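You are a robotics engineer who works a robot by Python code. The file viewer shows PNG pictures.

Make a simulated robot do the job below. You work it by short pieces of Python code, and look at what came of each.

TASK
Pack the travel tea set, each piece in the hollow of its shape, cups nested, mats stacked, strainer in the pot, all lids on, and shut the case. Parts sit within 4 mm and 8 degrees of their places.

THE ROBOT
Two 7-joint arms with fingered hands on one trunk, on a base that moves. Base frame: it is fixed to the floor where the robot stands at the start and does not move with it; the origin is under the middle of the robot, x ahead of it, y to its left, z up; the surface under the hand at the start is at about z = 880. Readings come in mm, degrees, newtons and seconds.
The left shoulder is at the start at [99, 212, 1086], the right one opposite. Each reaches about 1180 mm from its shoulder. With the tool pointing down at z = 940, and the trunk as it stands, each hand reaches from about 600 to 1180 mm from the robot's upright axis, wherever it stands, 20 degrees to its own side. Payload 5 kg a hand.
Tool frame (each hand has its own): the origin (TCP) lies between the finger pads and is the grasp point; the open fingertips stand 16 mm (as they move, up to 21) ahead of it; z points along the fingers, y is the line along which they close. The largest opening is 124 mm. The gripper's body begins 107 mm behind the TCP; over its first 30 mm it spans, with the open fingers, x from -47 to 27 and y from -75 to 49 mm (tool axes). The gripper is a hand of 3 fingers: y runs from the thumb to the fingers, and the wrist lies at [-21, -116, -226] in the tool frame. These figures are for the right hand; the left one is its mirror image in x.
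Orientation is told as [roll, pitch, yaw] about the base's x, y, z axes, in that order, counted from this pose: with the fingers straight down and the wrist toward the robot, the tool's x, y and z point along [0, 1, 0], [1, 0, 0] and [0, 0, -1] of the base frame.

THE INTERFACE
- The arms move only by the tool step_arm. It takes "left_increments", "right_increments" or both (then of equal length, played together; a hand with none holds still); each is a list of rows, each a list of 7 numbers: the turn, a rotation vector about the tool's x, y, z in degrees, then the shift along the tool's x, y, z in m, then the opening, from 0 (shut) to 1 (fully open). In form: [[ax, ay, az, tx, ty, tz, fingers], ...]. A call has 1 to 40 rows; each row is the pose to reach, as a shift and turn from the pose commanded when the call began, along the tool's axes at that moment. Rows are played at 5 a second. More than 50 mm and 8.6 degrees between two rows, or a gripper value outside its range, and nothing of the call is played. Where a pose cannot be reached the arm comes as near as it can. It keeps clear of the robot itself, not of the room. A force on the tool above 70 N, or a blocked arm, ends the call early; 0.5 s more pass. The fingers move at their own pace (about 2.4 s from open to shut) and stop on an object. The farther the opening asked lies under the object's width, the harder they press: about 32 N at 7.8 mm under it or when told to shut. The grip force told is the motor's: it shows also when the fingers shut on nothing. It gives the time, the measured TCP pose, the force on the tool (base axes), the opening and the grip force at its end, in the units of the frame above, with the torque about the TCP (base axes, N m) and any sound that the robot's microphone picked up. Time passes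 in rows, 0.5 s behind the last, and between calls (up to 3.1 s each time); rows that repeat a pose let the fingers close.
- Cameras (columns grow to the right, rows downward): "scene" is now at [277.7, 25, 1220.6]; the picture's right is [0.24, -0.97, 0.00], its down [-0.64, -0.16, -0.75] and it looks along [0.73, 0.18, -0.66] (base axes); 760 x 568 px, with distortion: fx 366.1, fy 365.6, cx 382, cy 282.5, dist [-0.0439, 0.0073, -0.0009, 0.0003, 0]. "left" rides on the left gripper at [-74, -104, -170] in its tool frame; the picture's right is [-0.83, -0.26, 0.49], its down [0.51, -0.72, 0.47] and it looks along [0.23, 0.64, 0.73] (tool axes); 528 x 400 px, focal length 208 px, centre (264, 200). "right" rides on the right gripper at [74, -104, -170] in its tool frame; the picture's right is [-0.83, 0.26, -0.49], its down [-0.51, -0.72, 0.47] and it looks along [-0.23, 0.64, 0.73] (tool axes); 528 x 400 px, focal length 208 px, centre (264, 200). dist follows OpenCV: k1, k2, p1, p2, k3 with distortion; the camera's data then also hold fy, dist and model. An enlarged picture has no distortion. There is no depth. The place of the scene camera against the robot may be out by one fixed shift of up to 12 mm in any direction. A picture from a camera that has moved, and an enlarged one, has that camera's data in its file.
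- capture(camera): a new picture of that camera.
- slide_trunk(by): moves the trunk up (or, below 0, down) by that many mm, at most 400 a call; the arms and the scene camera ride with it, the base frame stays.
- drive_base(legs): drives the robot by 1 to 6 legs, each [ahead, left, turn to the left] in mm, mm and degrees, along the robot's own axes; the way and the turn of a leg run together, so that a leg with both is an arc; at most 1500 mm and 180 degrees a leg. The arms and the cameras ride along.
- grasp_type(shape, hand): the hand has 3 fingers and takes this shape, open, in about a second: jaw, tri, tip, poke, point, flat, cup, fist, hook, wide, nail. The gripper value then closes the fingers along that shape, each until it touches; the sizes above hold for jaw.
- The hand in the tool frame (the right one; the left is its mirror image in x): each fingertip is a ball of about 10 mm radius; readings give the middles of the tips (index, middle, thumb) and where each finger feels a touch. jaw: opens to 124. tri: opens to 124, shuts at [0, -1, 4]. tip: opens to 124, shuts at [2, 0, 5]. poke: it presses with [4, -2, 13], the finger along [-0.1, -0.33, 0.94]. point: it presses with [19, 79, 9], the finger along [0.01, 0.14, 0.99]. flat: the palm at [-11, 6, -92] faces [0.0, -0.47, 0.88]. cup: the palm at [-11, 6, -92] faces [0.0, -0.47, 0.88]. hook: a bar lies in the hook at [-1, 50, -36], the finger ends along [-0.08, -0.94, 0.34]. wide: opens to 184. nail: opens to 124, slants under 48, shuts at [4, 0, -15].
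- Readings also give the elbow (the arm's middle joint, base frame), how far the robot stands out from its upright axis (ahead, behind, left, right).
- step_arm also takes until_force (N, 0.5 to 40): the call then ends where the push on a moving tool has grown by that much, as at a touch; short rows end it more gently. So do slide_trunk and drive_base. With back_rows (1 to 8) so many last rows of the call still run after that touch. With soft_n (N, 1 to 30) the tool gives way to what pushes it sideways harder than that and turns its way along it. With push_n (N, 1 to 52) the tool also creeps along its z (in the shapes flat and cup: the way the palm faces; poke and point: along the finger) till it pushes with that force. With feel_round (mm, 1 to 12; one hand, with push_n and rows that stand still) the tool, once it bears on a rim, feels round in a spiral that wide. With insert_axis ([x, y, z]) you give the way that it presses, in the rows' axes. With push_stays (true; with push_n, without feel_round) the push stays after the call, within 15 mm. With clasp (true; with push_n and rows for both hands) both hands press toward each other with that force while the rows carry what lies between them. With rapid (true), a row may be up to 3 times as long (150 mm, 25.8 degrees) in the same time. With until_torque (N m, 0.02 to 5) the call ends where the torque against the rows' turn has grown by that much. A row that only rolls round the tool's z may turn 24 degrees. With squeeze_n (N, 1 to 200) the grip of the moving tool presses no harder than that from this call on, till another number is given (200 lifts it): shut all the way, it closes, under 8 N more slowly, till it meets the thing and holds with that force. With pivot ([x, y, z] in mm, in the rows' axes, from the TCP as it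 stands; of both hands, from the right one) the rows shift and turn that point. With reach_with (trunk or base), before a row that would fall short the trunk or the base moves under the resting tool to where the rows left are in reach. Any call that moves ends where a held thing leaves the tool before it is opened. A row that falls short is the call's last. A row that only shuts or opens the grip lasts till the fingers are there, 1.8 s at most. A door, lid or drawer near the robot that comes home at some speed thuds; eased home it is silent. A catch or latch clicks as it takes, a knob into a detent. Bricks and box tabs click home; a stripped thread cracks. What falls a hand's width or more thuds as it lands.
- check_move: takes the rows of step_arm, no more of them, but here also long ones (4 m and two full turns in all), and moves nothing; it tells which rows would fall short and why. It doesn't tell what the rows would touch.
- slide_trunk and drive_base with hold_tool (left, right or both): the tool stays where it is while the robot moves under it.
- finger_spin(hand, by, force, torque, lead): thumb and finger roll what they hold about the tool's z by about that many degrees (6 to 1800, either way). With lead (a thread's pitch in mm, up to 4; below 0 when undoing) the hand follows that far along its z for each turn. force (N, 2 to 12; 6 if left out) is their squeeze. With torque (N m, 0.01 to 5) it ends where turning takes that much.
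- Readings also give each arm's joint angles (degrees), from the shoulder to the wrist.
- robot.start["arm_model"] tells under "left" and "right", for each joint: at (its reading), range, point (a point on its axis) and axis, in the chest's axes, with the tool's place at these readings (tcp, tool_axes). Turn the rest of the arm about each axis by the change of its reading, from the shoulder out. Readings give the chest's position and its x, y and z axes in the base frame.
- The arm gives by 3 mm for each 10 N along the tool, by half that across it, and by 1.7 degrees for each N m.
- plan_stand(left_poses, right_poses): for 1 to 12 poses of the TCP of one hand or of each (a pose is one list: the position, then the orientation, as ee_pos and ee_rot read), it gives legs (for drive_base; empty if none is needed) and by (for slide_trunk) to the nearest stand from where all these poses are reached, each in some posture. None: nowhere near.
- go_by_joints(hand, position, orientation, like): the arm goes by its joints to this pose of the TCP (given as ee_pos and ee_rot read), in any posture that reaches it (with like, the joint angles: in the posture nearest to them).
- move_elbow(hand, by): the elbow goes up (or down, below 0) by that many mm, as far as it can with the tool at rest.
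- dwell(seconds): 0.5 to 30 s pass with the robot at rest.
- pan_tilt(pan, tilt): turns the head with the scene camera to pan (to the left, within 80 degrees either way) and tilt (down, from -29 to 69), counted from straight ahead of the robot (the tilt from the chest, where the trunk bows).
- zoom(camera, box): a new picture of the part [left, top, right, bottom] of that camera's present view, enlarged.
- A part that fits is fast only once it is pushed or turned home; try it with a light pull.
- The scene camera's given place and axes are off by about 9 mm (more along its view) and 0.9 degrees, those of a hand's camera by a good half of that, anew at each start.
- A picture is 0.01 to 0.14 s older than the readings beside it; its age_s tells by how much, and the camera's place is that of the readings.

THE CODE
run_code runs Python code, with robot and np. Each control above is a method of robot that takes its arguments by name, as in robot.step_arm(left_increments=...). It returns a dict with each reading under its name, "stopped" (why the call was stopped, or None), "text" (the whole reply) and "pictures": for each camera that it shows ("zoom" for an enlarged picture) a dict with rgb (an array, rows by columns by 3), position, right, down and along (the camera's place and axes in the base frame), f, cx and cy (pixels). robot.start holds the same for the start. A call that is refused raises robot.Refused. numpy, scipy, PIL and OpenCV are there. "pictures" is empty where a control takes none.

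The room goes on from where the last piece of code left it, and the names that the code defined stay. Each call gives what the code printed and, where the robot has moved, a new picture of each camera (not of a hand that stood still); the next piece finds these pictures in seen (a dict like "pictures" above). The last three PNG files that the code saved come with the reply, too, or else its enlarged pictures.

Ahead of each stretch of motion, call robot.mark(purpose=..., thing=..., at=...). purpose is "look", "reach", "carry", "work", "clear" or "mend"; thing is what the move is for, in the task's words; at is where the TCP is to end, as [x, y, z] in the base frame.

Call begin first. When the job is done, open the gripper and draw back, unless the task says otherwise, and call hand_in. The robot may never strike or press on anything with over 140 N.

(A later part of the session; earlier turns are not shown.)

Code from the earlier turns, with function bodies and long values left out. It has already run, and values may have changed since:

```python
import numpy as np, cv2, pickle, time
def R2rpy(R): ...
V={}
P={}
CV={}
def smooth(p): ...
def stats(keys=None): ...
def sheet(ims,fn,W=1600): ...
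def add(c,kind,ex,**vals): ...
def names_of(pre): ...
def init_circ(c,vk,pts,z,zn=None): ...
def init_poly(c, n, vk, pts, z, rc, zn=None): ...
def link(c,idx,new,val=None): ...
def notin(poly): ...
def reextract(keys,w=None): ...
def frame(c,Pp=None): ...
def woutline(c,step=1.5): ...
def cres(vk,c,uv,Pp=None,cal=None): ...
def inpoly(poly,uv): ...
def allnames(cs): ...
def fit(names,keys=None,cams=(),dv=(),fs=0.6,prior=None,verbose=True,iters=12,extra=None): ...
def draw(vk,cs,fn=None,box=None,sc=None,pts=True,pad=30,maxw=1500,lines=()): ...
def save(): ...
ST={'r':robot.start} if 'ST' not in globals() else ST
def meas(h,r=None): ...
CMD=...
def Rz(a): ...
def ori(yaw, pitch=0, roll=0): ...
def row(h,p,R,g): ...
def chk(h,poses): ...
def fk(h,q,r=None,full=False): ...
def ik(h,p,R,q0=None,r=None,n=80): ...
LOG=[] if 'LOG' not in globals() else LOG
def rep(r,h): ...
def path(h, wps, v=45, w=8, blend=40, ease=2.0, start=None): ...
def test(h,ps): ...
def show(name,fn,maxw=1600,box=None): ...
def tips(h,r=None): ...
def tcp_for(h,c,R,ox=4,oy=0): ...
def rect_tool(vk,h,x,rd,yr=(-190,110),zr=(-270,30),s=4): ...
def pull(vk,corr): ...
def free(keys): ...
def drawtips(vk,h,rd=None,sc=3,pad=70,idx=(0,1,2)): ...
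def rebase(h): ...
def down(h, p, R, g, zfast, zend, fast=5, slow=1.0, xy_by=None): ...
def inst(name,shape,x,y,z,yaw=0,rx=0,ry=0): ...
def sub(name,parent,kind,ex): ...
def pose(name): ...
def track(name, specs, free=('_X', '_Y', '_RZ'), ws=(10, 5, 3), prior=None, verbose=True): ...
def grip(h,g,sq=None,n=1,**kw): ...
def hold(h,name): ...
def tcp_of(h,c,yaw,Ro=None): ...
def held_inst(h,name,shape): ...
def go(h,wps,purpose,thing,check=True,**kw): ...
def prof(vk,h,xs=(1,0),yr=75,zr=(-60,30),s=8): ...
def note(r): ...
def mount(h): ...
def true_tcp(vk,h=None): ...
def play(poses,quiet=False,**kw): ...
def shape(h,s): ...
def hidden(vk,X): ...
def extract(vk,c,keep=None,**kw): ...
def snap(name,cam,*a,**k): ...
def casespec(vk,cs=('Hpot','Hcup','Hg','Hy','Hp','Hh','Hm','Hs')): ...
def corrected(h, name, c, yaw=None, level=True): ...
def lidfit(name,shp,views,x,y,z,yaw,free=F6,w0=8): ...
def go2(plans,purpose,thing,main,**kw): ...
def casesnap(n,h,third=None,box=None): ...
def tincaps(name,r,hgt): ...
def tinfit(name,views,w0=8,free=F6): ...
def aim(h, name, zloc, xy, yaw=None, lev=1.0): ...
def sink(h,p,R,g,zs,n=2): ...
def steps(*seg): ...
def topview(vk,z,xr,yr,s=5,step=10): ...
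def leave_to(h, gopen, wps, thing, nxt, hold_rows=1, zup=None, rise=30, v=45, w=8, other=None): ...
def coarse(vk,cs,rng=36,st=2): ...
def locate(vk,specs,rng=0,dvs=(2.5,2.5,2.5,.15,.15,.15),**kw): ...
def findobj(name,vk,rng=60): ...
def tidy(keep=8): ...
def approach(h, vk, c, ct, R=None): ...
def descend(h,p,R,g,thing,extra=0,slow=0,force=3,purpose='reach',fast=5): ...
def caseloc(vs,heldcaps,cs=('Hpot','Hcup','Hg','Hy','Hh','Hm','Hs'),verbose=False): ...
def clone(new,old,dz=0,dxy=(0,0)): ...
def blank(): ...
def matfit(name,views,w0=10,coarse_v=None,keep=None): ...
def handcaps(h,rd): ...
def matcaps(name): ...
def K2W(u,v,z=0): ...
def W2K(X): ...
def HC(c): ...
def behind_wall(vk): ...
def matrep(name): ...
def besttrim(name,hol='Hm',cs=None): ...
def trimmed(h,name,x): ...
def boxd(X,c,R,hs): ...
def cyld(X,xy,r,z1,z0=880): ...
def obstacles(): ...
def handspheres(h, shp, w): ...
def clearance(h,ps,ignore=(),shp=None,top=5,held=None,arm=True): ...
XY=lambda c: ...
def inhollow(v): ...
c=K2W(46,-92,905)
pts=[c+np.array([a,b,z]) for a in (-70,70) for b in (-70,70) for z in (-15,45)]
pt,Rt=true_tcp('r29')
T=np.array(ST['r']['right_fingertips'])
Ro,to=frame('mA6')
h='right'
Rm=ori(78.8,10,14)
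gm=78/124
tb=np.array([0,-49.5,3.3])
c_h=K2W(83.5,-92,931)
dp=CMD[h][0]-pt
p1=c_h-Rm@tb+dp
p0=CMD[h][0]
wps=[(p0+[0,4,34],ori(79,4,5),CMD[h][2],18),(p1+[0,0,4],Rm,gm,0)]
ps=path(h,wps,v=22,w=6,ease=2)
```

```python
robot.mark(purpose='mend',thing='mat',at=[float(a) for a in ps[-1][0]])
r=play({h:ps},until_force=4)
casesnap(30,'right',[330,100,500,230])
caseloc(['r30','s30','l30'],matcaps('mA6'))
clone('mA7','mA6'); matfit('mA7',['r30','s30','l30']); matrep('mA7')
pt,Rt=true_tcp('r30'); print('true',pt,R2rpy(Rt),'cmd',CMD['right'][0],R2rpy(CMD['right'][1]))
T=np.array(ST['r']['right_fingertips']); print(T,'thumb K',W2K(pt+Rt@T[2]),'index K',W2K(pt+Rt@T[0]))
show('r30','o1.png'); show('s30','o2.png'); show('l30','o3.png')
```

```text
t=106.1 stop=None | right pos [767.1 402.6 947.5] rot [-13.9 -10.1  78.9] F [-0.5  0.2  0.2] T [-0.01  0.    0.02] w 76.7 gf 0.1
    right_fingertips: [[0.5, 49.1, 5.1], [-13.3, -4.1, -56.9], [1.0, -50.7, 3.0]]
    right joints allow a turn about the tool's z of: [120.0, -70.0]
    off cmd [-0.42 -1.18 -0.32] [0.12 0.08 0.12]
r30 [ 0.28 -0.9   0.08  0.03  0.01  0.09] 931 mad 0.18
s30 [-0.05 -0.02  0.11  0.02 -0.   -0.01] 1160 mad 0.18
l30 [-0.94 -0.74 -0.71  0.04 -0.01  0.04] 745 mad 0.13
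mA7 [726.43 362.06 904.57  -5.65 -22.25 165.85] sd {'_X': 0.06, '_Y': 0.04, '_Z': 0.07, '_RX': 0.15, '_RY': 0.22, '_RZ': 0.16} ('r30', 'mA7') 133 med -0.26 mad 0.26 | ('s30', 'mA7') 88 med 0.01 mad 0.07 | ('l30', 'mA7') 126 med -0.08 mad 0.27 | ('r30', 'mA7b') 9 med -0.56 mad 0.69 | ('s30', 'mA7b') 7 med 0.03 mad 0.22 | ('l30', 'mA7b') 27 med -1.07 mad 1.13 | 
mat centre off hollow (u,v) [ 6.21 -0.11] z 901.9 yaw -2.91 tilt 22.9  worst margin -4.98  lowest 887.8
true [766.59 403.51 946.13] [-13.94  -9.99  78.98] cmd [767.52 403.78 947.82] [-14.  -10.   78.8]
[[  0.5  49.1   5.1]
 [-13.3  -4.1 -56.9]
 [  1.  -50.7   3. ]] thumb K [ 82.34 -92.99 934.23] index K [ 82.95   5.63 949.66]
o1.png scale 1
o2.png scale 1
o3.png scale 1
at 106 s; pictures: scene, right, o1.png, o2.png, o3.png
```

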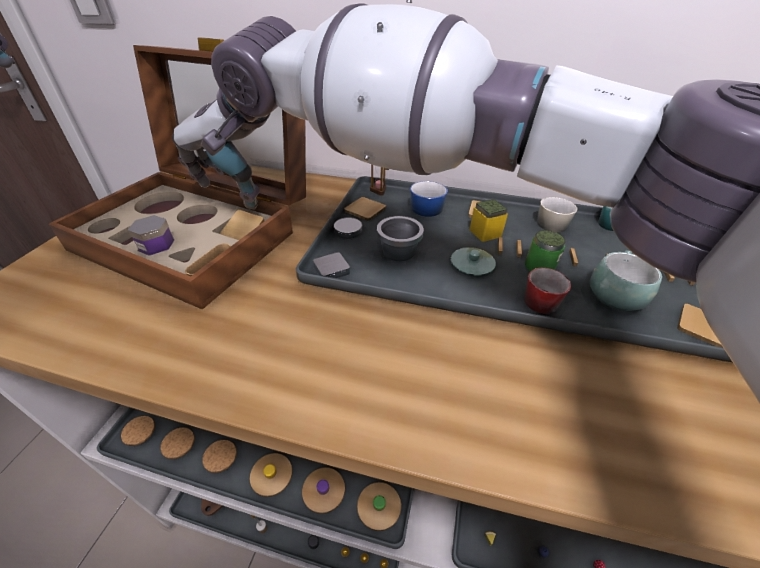

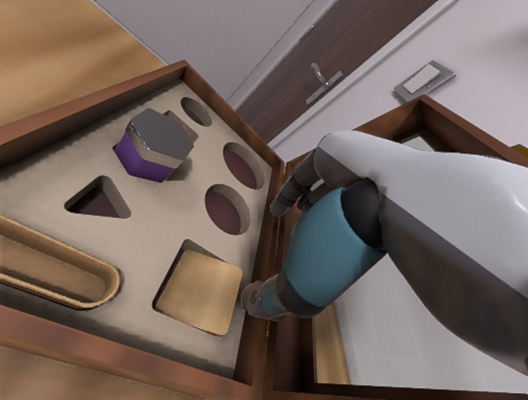

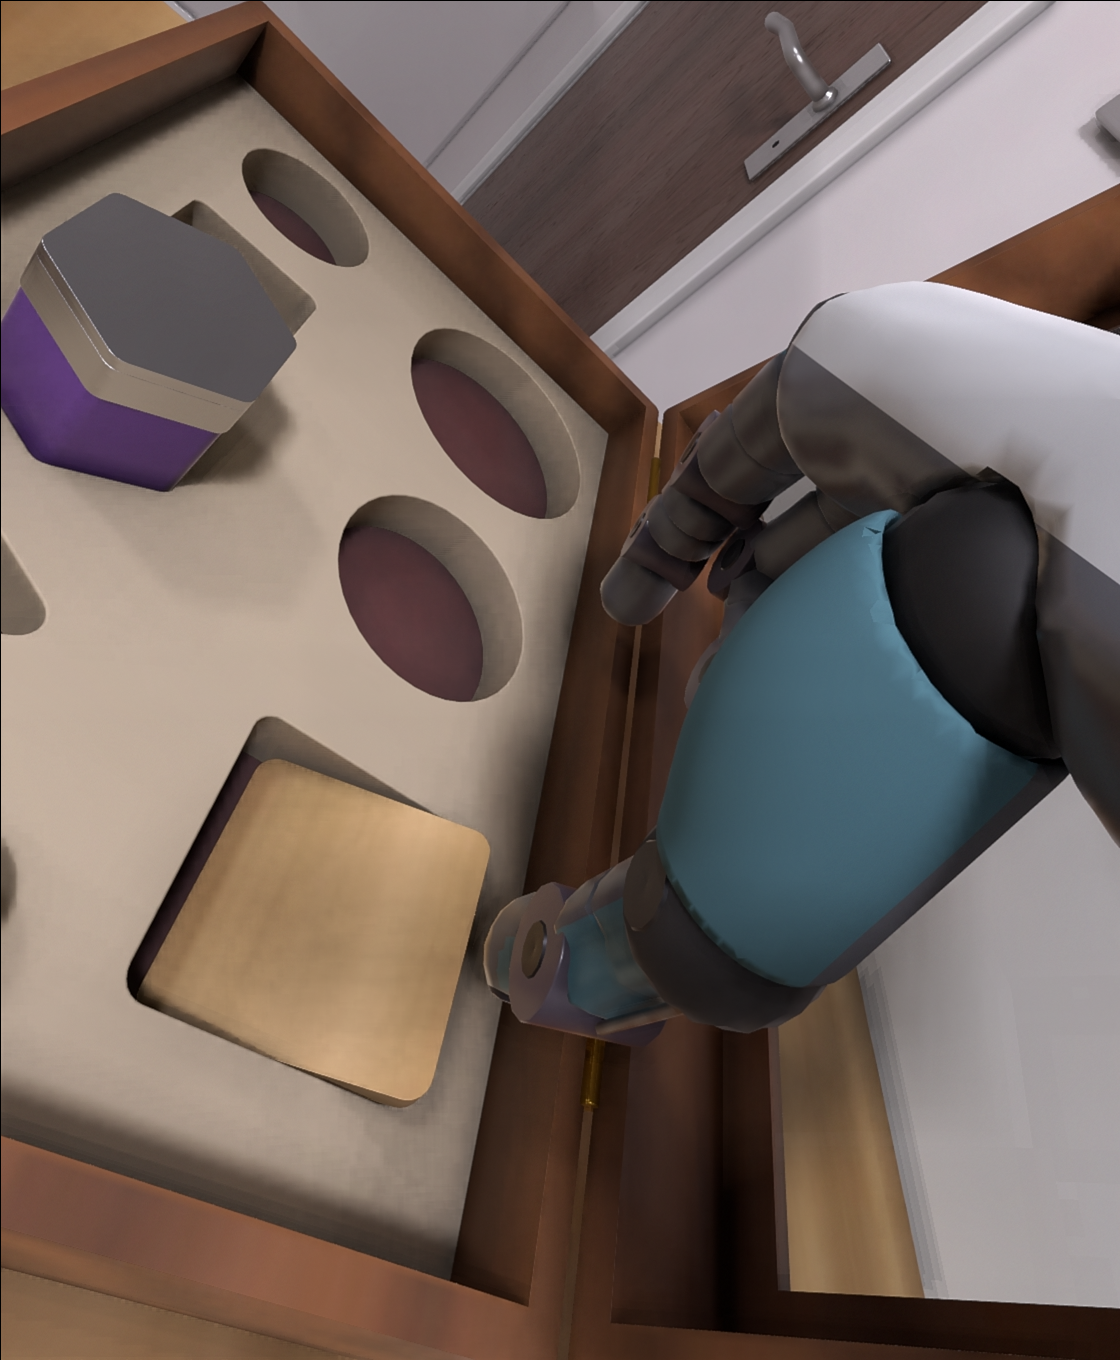

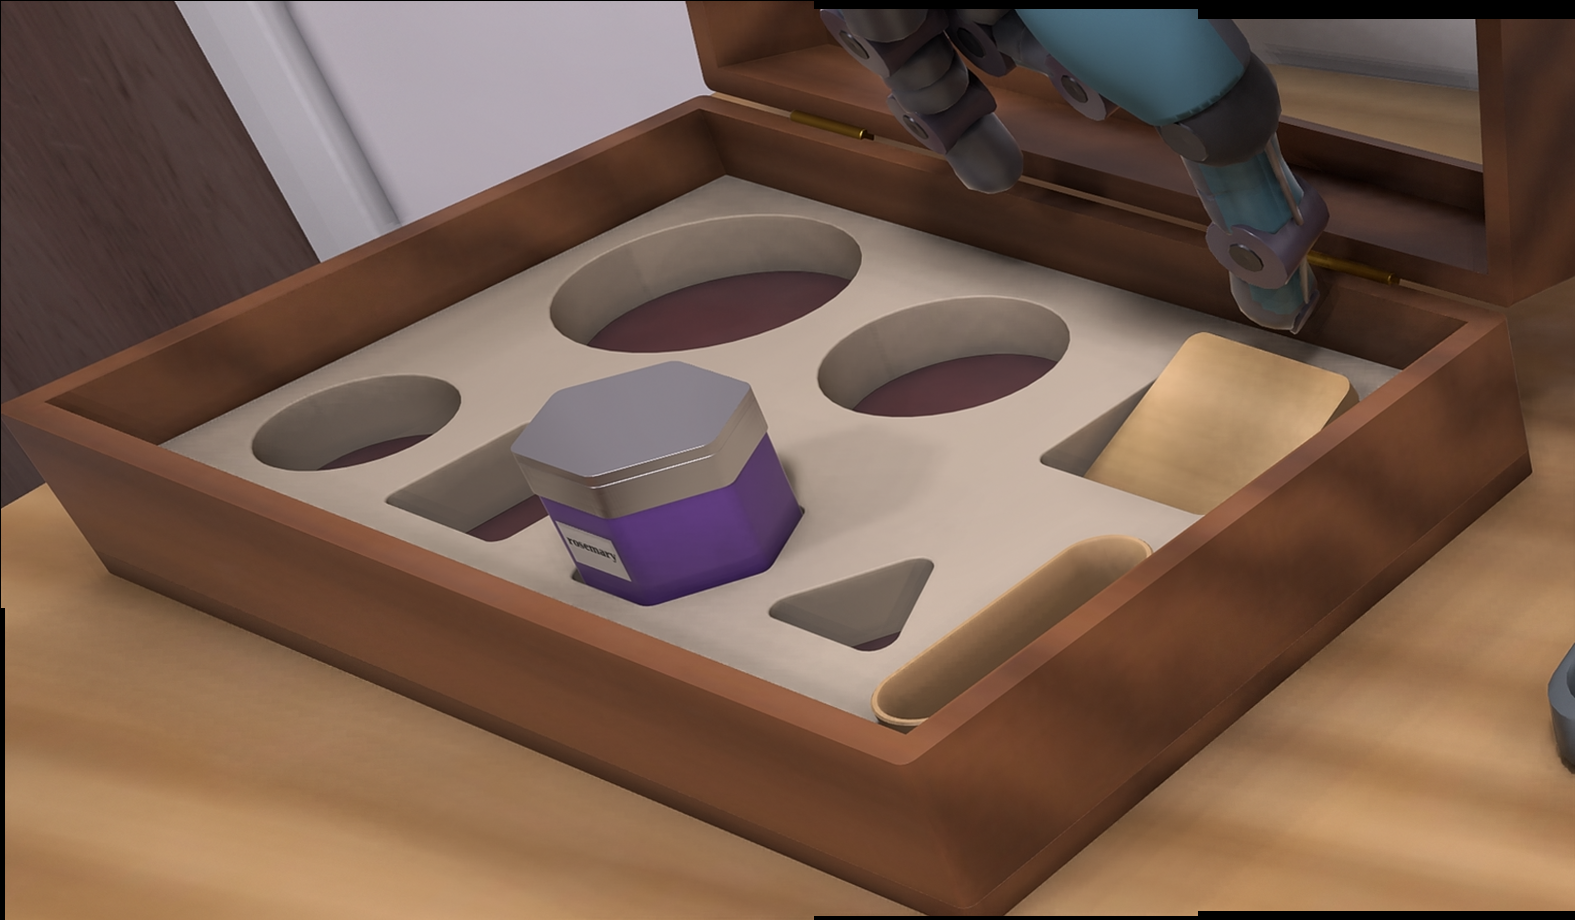

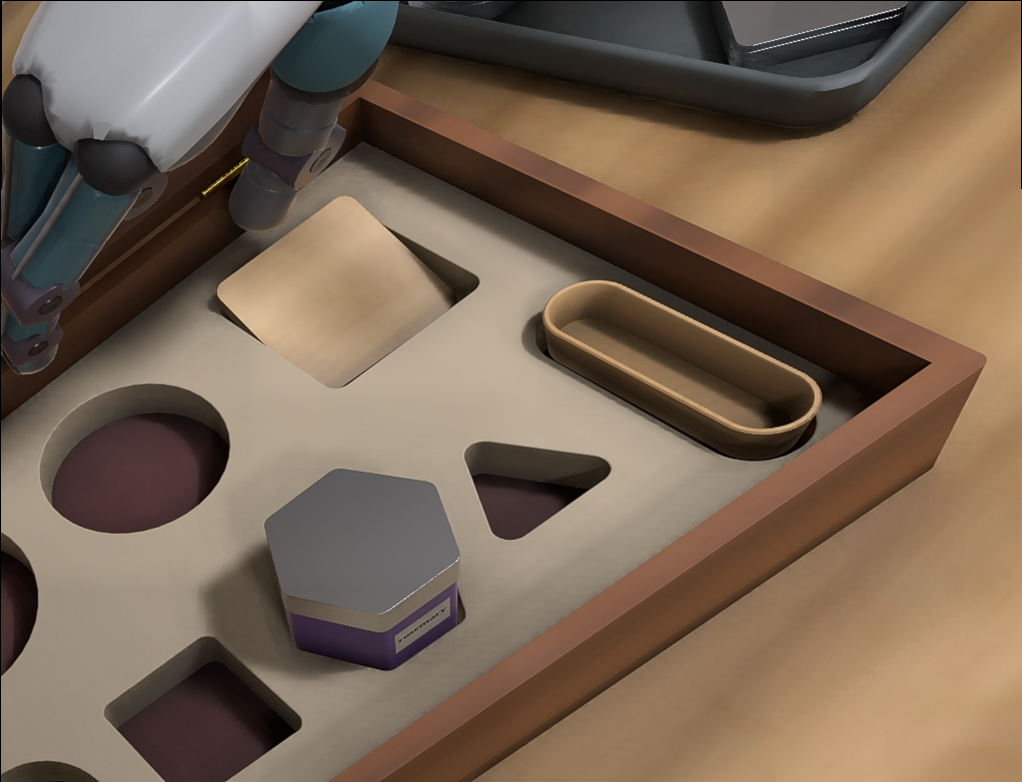

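```python
c0=pt+Rt@T[2]; p0,Rc,g=CMD[h]
tg=[(83.5,931),(84.7,927),(84.7,924),(83.2,923.2),(81.5,922.8),(79.8,922.4),(78.1,922.1),(76.5,922.0),(75.2,922.0)]
ps=[(p0+K2W(u,-92.5,z)-c0,Rc,g) for u,z in tg]
robot.mark(purpose='mend',thing='mat',at=[float(a) for a in ps[-1][0]])
r=play({h:ps},until_force=5)
casesnap(31,'right',[330,100,500,230])
show('s31','o2.png'); show('l31','o3.png')
```

```text
t=108.3 stop=None | right pos [761.1 406.9 935.2] rot [-14.  -10.1  78.9] F [ 0.5 -0.4 -0.1] T [ 0.   -0.04  0.02] w 76.7 gf 0.1
    right_fingertips: [[0.5, 49.1, 5.1], [-13.3, -4.1, -56.9], [1.0, -50.7, 3.0]]
    right joints allow a turn about the tool's z of: [120.0, -70.0]
    off cmd [ 0.48  1.25 -0.39] [ 0.1  -0.02  0.1 ]
o2.png scale 1
o3.png scale 1
at 108 s; pictures: scene, right, o2.png, o3.png
```

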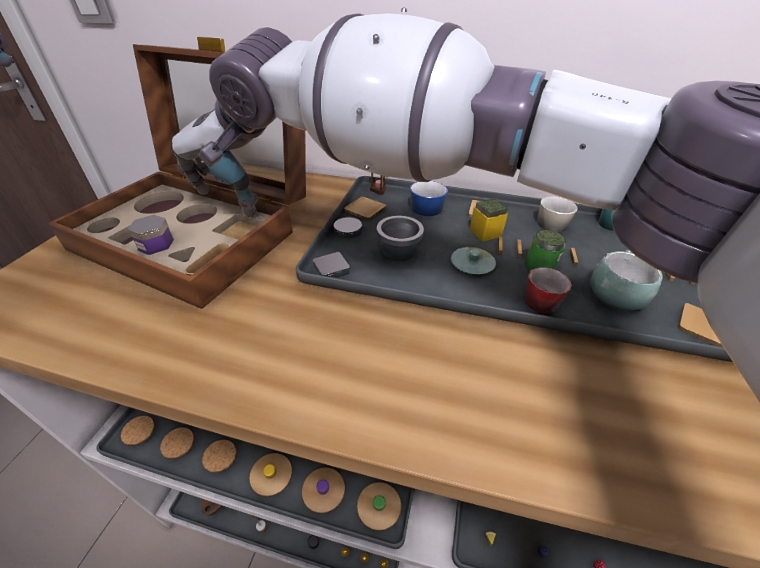

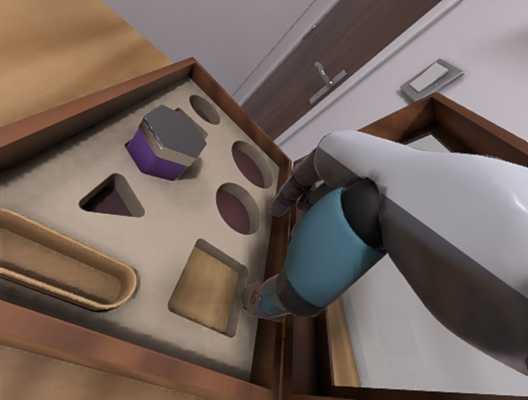

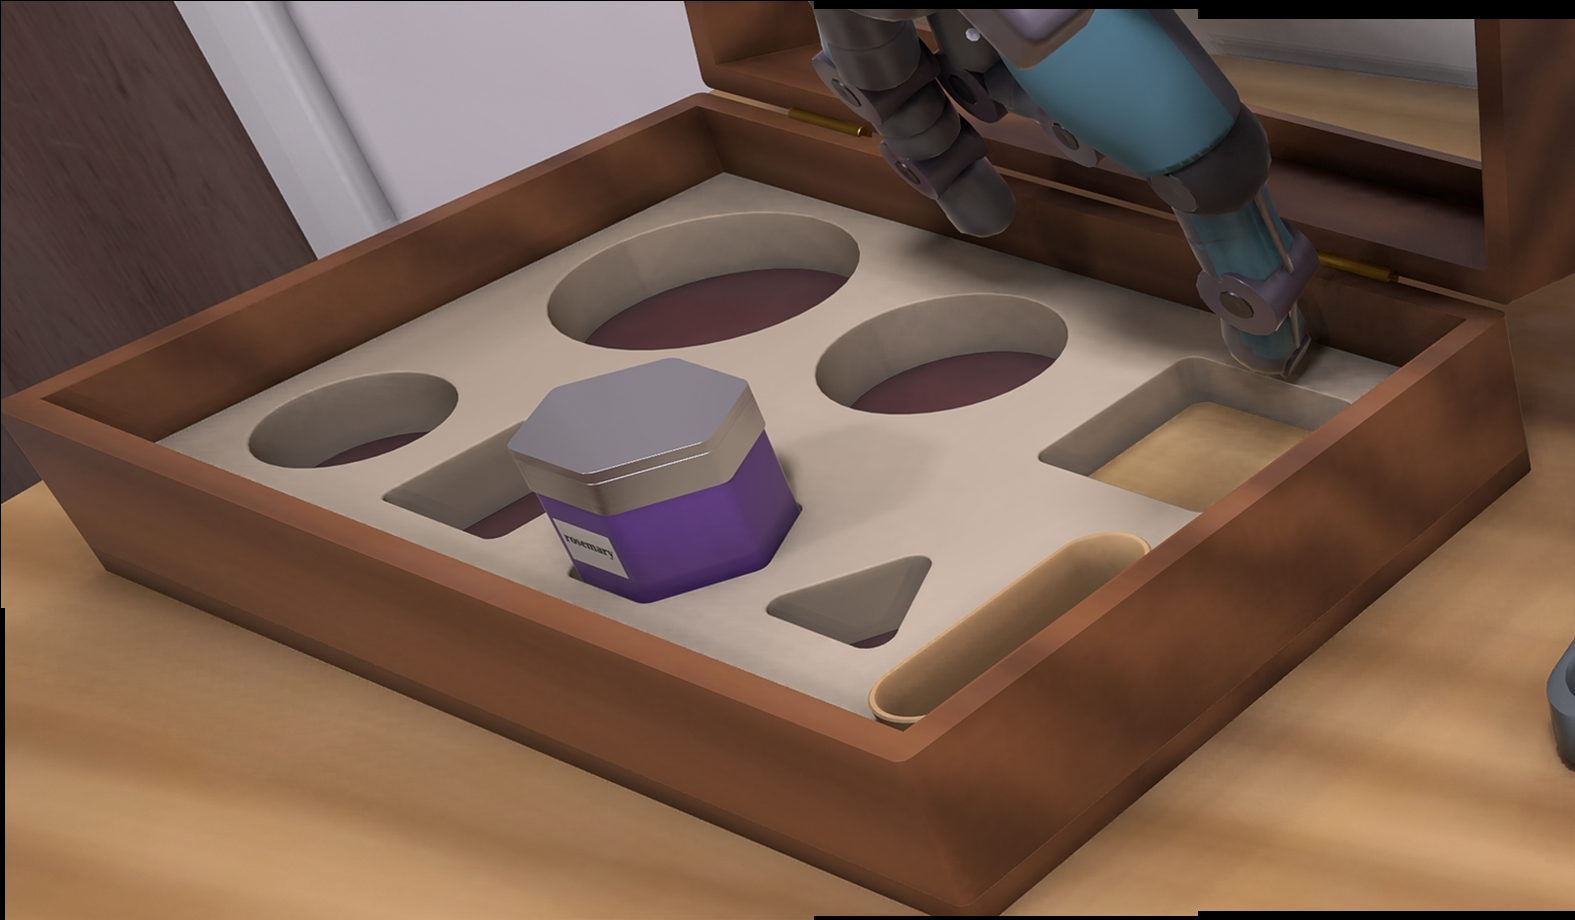

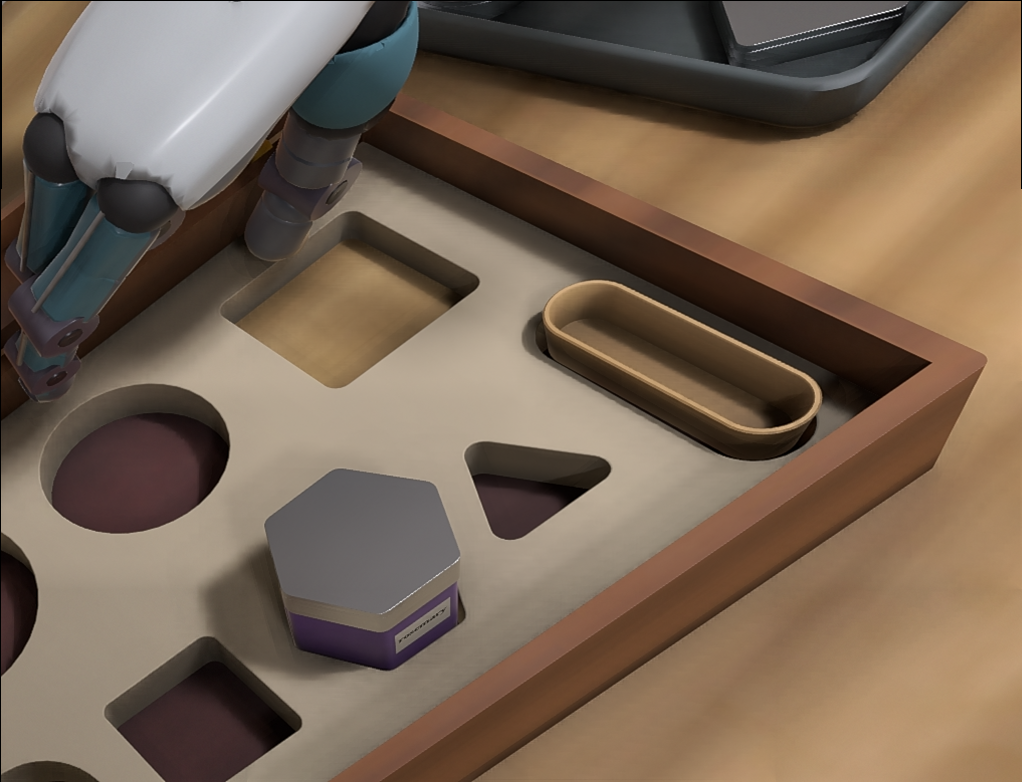

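```python
caseloc(['r31','s31','l31'],[])
inst('mA8','mat',*HC('Hm'),894.45,P['K_RZ'])
ims=[draw(v,['mA8','Hm'],pts=False,sc=2.2) for v in ('r31','s31','l31')]
sheet(ims,'o1.png')
snap('s32','scene',[290,160,760,380],4); show('s32','o2.png')
print(P['mat_a'],P['mat_rc'],[ (m,round(P[m+'_x'],1),round(P[m+'_y'],1),round(P[m+'_yaw'],1)) for m in ('m1','m2','m4')])
```

```text
r31 [-1.3  -0.57  0.67  0.04  0.05  0.06] 979 mad 0.20
s31 [-0.06  0.01  0.06  0.02  0.   -0.01] 1155 mad 0.18
l31 [-0.92 -0.74 -0.65  0.04 -0.01  0.05] 783 mad 0.14
o2.png scale 0.8205128205128205
29.08485413962332 5.227762346755439 [('m1', 864.2, 188.1, 69.5), ('m2', 916.7, -30.8, 86.8), ('m4', 694.2, -325.9, 64.7)]
at 108 s; pictures: o1.png, o2.png
```

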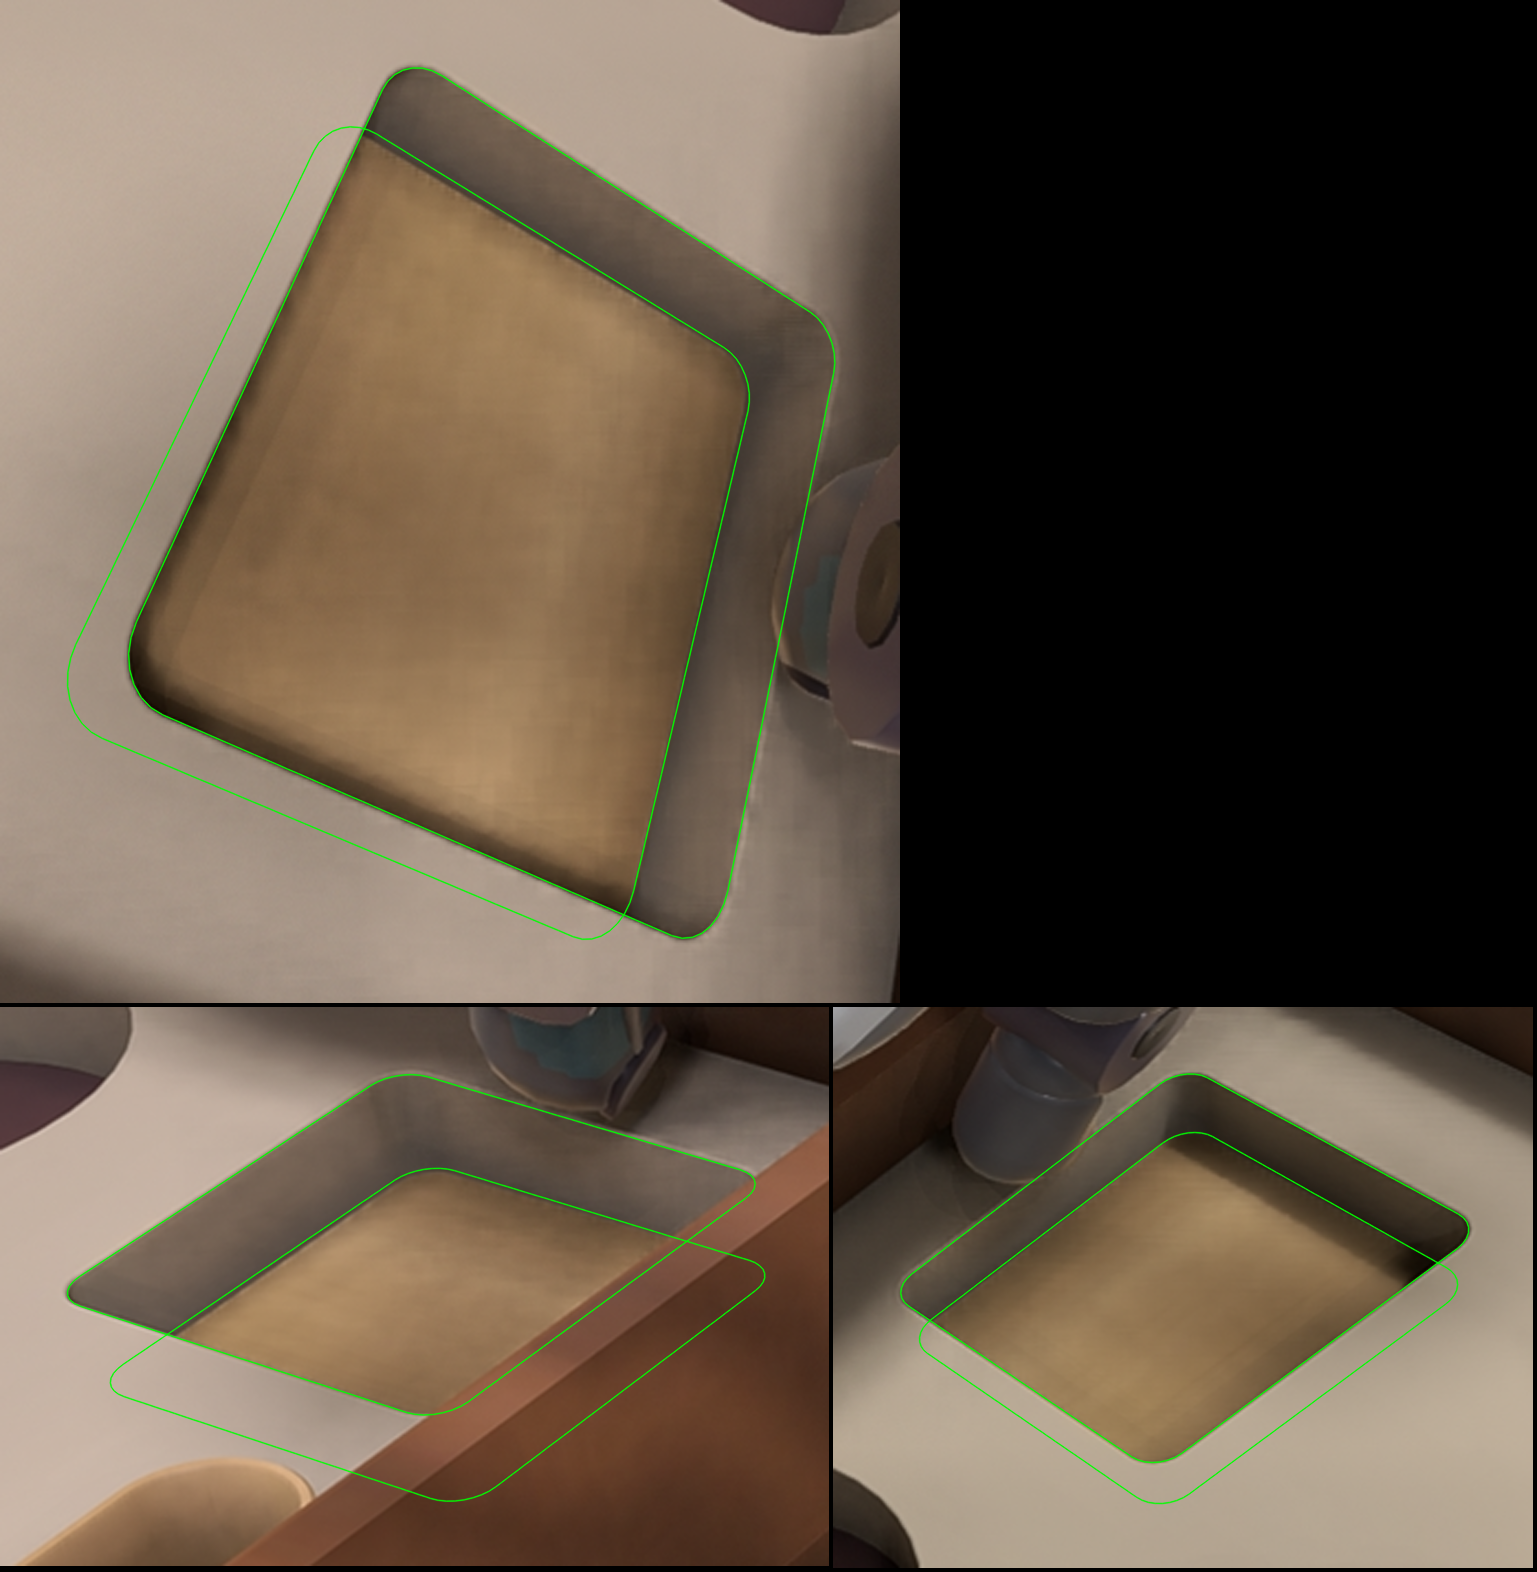

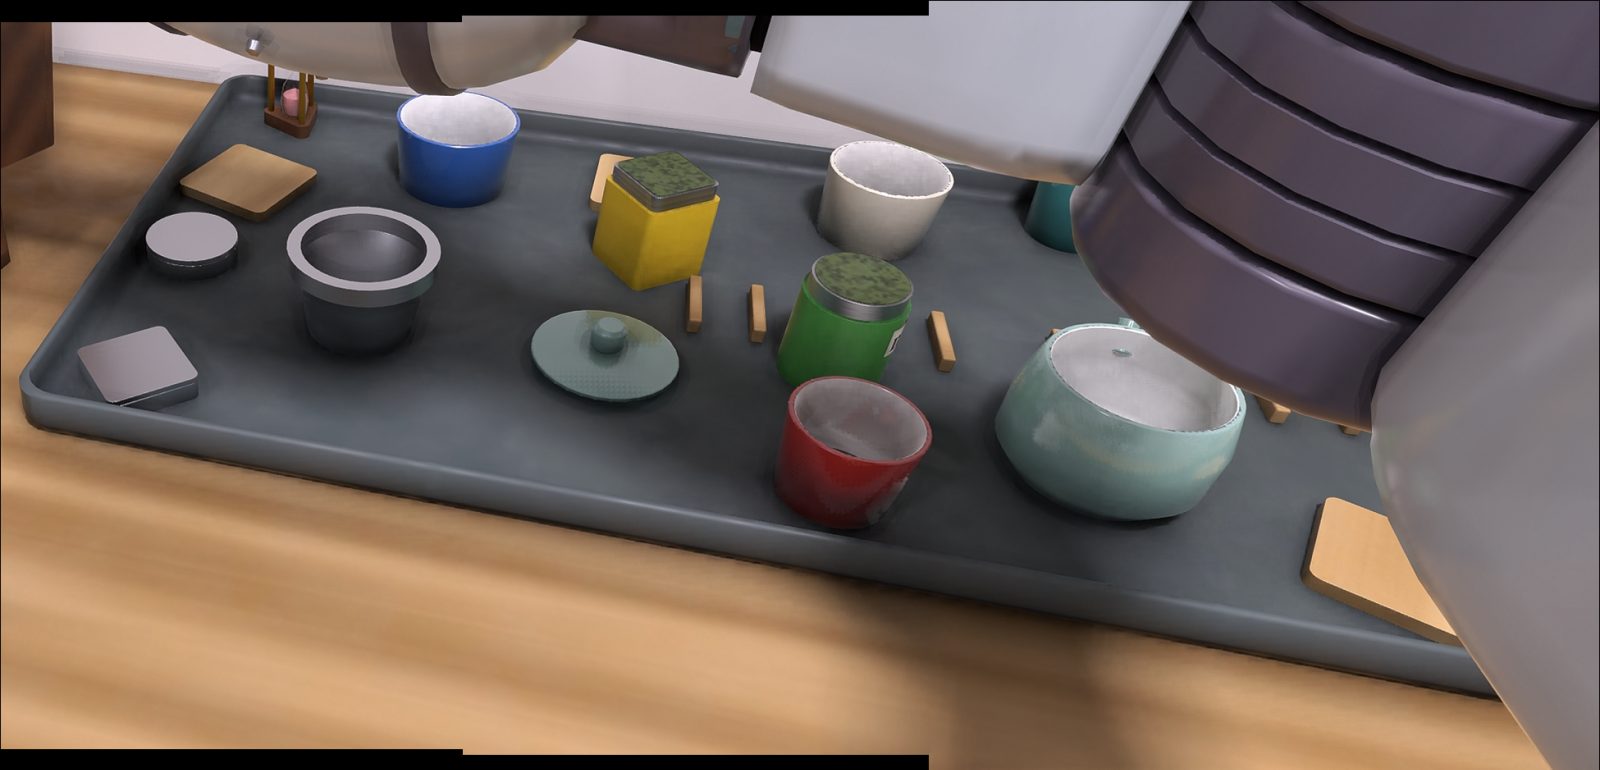

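```python
for d in LOG:
    if 60<d['time']<101:
        print('%.1f'%d['time'],d['right_shape'],d['right_ee_pos'],d['right_ee_rot'],'F',d['right_ft_force'],'w',d['right_gripper_width'],'gf',d['right_grasp_force'],d['right_fingertips'][0],d['right_fingertips'][2],d.get('right_touch'),str(d['stopped'])[:30])
print([k for k in CV if k.startswith('mA')])
for k in ['mA','mA0','mA1','mA2','mA3','mA4']:
    if k+'_X' in P: print(k,pose(k))
print([(k,V[k]['rd']['time']) for k in V if V[k].get('rd') and 60<V[k]['rd']['time']<101])
```

```text
63.9 tip [622.4, 350.9, 953.2] [0.3, -0.2, 78.7] F [-0.8, 0.1, -0.3] w 17.0 gf 5.9 [1.1, 17.6, 5.1] [-0.4, -19.9, 2.5] [[2.0, 11.5, 4.1], None, [0.4, -11.5, 3.2]] None
65.0 tip [622.9, 351.3, 947.3] [-0.6, -0.3, 76.1] F [0.4, 0.6, 0.1] w 17.0 gf 5.8 [1.1, 17.6, 5.1] [-0.4, -19.9, 2.5] [[2.0, 11.3, 4.7], None, [0.2, -10.9, 3.1]] None
66.4 tip [623.1, 351.4, 947.5] [-0.6, -0.3, 76.1] F [-0.5, -0.8, -0.3] w 26.2 gf 0.0 [1.2, 24.0, 6.0] [-0.1, -24.9, 4.0] None None
71.0 tip [856.9, -329.4, 929.1] [-0.3, 0.0, -1.9] F [-0.1, -0.4, -0.2] w 65.4 gf 0.1 [-0.1, 42.0, 4.5] [-0.7, -44.7, 3.1] None None
74.4 tip [855.8, -326.7, 901.9] [-0.1, -0.4, -2.4] F [0.0, -0.2, 0.1] w 65.8 gf 0.2 [-0.1, 42.0, 4.5] [-0.7, -44.7, 3.1] [None, None, [5.2, -47.8, 14.3]] stopped in row 14 (right hand)
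75.2 tip [855.5, -326.4, 902.0] [0.0, -0.3, -2.4] F [0.0, 0.1, 4.6] w 54.1 gf 0.1 [0.1, 34.1, 4.7] [-0.2, -39.5, 4.2] [[2.4, 32.6, 13.9], None, [5.3, -44.7, 16.1]] None
75.9 tip [856.1, -326.5, 902.2] [0.0, -0.5, -2.6] F [1.1, -0.1, 4.9] w 48.7 gf 5.2 [0.4, 31.1, 5.1] [-0.1, -37.0, 3.4] [[0.9, 26.6, 10.7], None, [-0.5, -30.9, 10.6]] None
77.2 tip [856.9, -327.5, 910.8] [0.0, -0.5, -2.4] F [0.5, -1.2, -0.1] w 41.0 gf 5.0 [2.1, 25.0, 4.4] [0.1, -28.9, 2.4] [[-4.6, 26.4, 14.2], None, None] stopped in row 3 (right hand):
79.7 nail [856.5, -327.5, 910.9] [0.0, -0.5, -2.4] F [0.3, 0.5, 0.4] w 112.2 gf 0.0 [0.0, 70.3, 3.2] [-0.1, -70.2, 3.0] None None
81.5 nail [856.5, -327.5, 911.0] [0.0, -0.5, -2.4] F [-0.5, -0.1, 0.1] w 53.7 gf 0.0 [2.0, 37.4, -10.9] [1.9, -36.8, -11.1] None None
84.6 nail [855.1, -329.3, 886.5] [-0.1, 0.0, -0.2] F [-0.2, -1.0, 0.9] w 52.6 gf 0.0 [1.6, 36.1, -11.1] [1.8, -36.7, -11.9] [[5.8, 32.0, -1.9], None, None] stopped in row 13 (right hand)
86.0 nail [856.6, -329.8, 886.3] [-0.1, -0.2, -0.1] F [-0.1, -0.2, 9.4] w 51.4 gf 4.5 [2.8, 34.1, -12.2] [1.2, -36.4, -13.5] [[3.4, 29.0, -6.4], None, [2.2, -28.5, -5.9]] None
86.7 nail [856.6, -329.9, 886.4] [-0.1, -0.2, -0.1] F [-0.3, 0.2, 7.8] w 51.4 gf 4.9 [2.8, 34.1, -12.2] [1.2, -36.4, -13.5] [[3.9, 29.0, -6.6], None, [2.3, -28.4, -5.8]] None
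88.4 nail [856.7, -329.4, 896.5] [-0.3, -0.1, -0.1] F [0.0, 0.1, -0.1] w 51.4 gf 12.3 [2.8, 34.1, -12.2] [3.5, -35.2, -13.5] [[-3.5, 29.3, -3.6], None, [-1.6, -29.5, -2.2]] None
94.1 nail [721.9, 361.8, 925.8] [0.0, 0.0, 78.8] F [0.0, 0.0, -0.1] w 51.3 gf 13.0 [2.8, 34.1, -12.2] [2.6, -34.9, -13.7] [[-4.2, 29.6, -2.7], None, [-2.3, -28.8, -2.2]] None
95.2 nail [726.9, 361.3, 922.8] [0.0, -0.2, 79.7] F [-0.4, -1.0, -0.4] w 51.4 gf 12.9 [2.8, 34.1, -12.2] [1.8, -35.3, -13.1] [[-3.8, 29.4, -2.5], None, [-4.0, -28.8, -1.7]] None
97.1 nail [724.8, 362.5, 920.8] [-0.1, 0.0, 79.1] F [1.4, 2.6, 2.3] w 57.5 gf 0.0 [2.1, 36.7, -6.4] [-2.3, -37.8, -8.0] [None, None, [-2.8, -54.9, -8.9]] None
['mA', 'mA2', 'mA2b', 'mA3', 'mA3b', 'mA4', 'mA4b', 'mA5', 'mA5b', 'mA6', 'mA6b', 'mA7', 'mA7b', 'mA8']
mA [ 856.3  -329.02  891.96    0.      0.     89.78]
mA2 [ 855.82 -327.49  901.04   -6.55    1.46   89.26]
mA3 [717.54 363.12 929.19  -3.27 -10.57 167.69]
mA4 [720.28 363.1  924.8   -2.85 -11.23 169.58]
[('r15', 63.9), ('s15', 63.9), ('l15', 63.9), ('r16', 65.0), ('s16', 65.0), ('l16', 65.0), ('r17', 66.4), ('s17', 66.4), ('l17', 66.4), ('r18', 71.0), ('r19', 75.9), ('s19', 75.9), ('r20', 77.2), ('s20', 77.2), ('r21', 81.5), ('s21', 81.5), ('r22', 86.0), ('s22', 86.0), ('r23', 88.4), ('s23', 88.4), ('r24', 88.4), ('s24', 88.4), ('r25', 94.1), ('s25', 94.1), ('l25', 94.1), ('s25b', 94.1), ('r26', 95.2), ('s26', 95.2), ('l26', 95.2), ('r27', 97.1), ('s27', 97.1), ('l27', 97.1)]
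at 108 s; pictures: none, as the robot has not moved
```

```python
show('s25b','o1.png'); show('r24','o2.png'); show('l25','o3.png')
```

```text
o1.png scale 0.6611570247933884
o2.png scale 1
o3.png scale 1
at 108 s; pictures: o1.png, o2.png, o3.png
```

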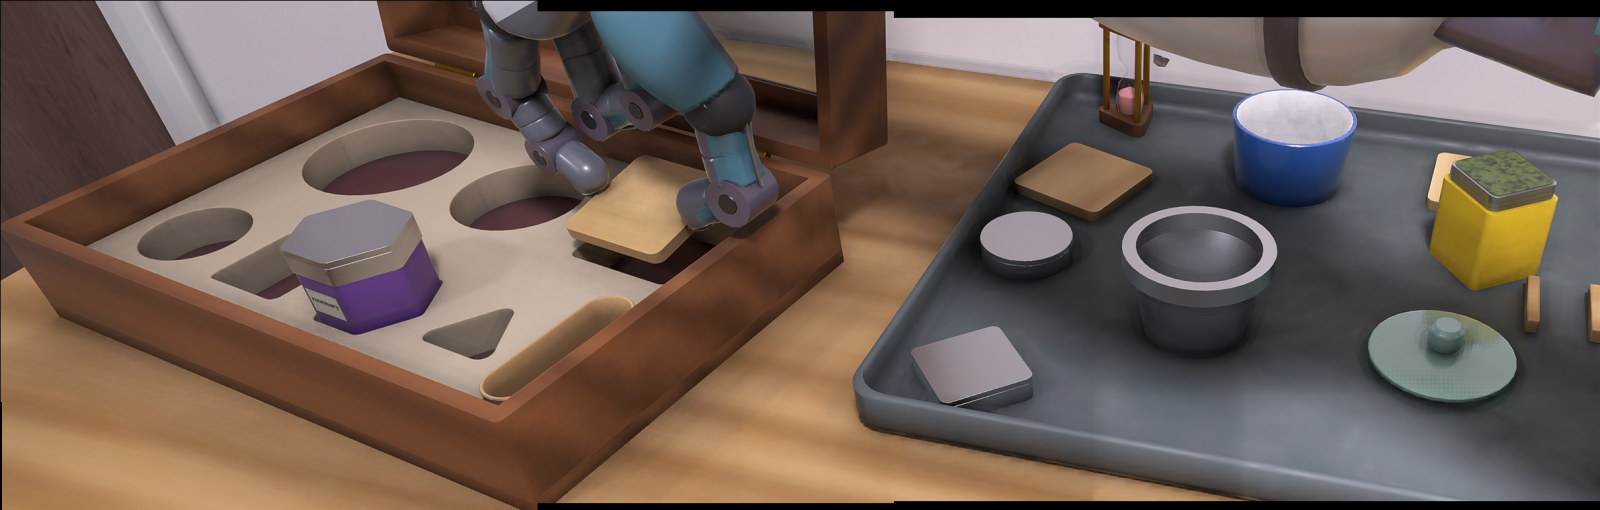

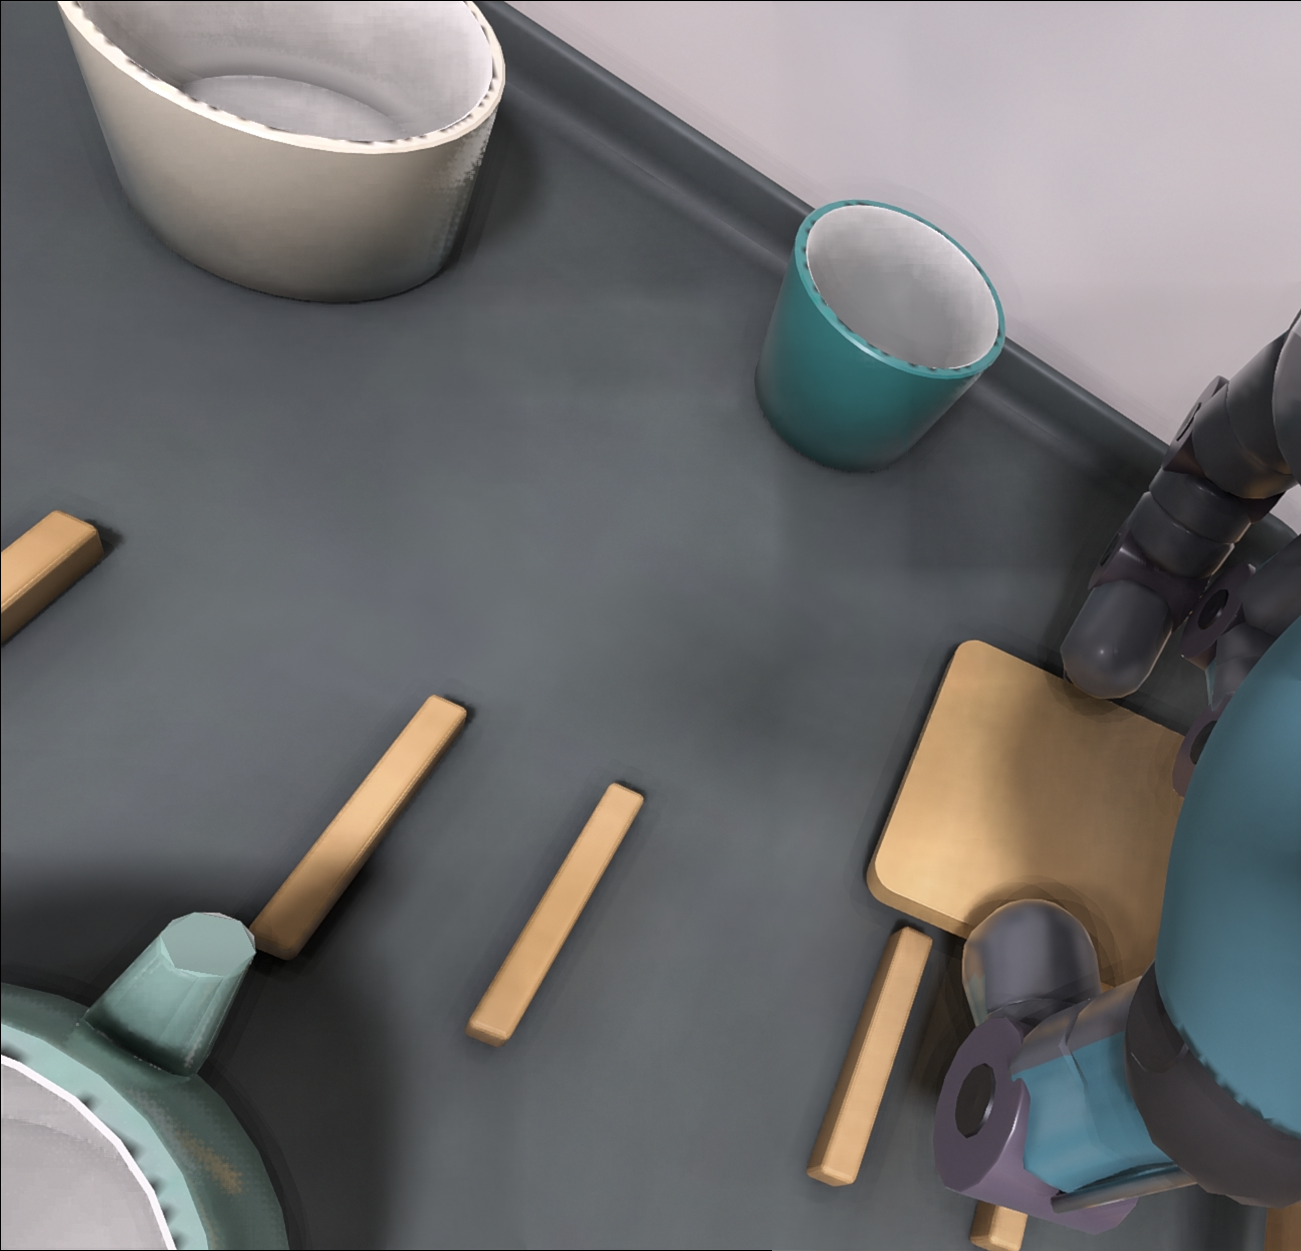

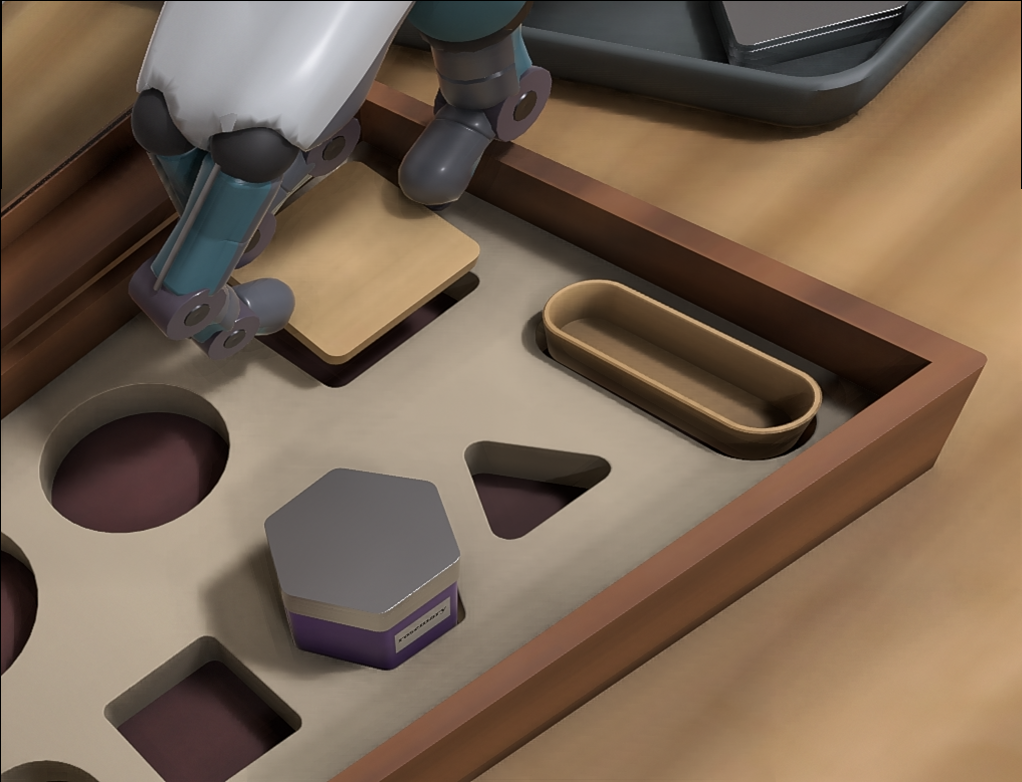

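```python
h='right'
INCASE_M=[]
Rg=ori(P['m2_yaw'],0,10); gl=55.5/124
cm=np.array([P['m2_x'],P['m2_y'],P['mat_z']])
ct=np.array([5.0,-0.3,-3.5])   # tool point that goes to the mat's top centre
pg=cm-Rg@ct; print(pg)
p0,Rc,g0=CMD[h]
wps=[(p0+[-14,-6,48],ori(80,5,13),gl,30),(np.array([735,215,1005]),ori(83,0,11),gl,70),(np.r_[pg[:2]+[-8,10],985],Rg,gl,45),(pg+[0,0,24],Rg,gl)]
ps=path(h,wps,v=45,w=8,ease=2.5)
clearance(h,ps,ignore=('foam','table'),top=7); test(h,ps)
clearance(h,ps[-1:]+[(pg,Rg,gl)],ignore=('foam','table','caselid','wallR','tab','wallB','hg','rimL'),top=6)
```

```text
[922.27 -30.8  889.38]
clear: wallB 12 r1 (0, -44, -1) | blue 13 r16 (6, 54, -17) | caselid 19 r7 (-6, 54, -17) | grey 21 r16 (8, -58, -23) | wall 34 r16 (-21, -116, -226) | rimB 35 r16 (0, 38, -8) | wallR 39 r1 (8, -55, -22)
16 rows: every row is in reach
clear: blue -7 r1 (0, -44, -1) | rlid 15 r1 (0, -46, 10) | grey 19 r2 (0, -59, -36) | rimB 25 r2 (-6, 54, -16) | wall 34 r1 (-21, -116, -226) | ytin 36 r2 (12, 30, -100)
at 108 s; pictures: scene
```

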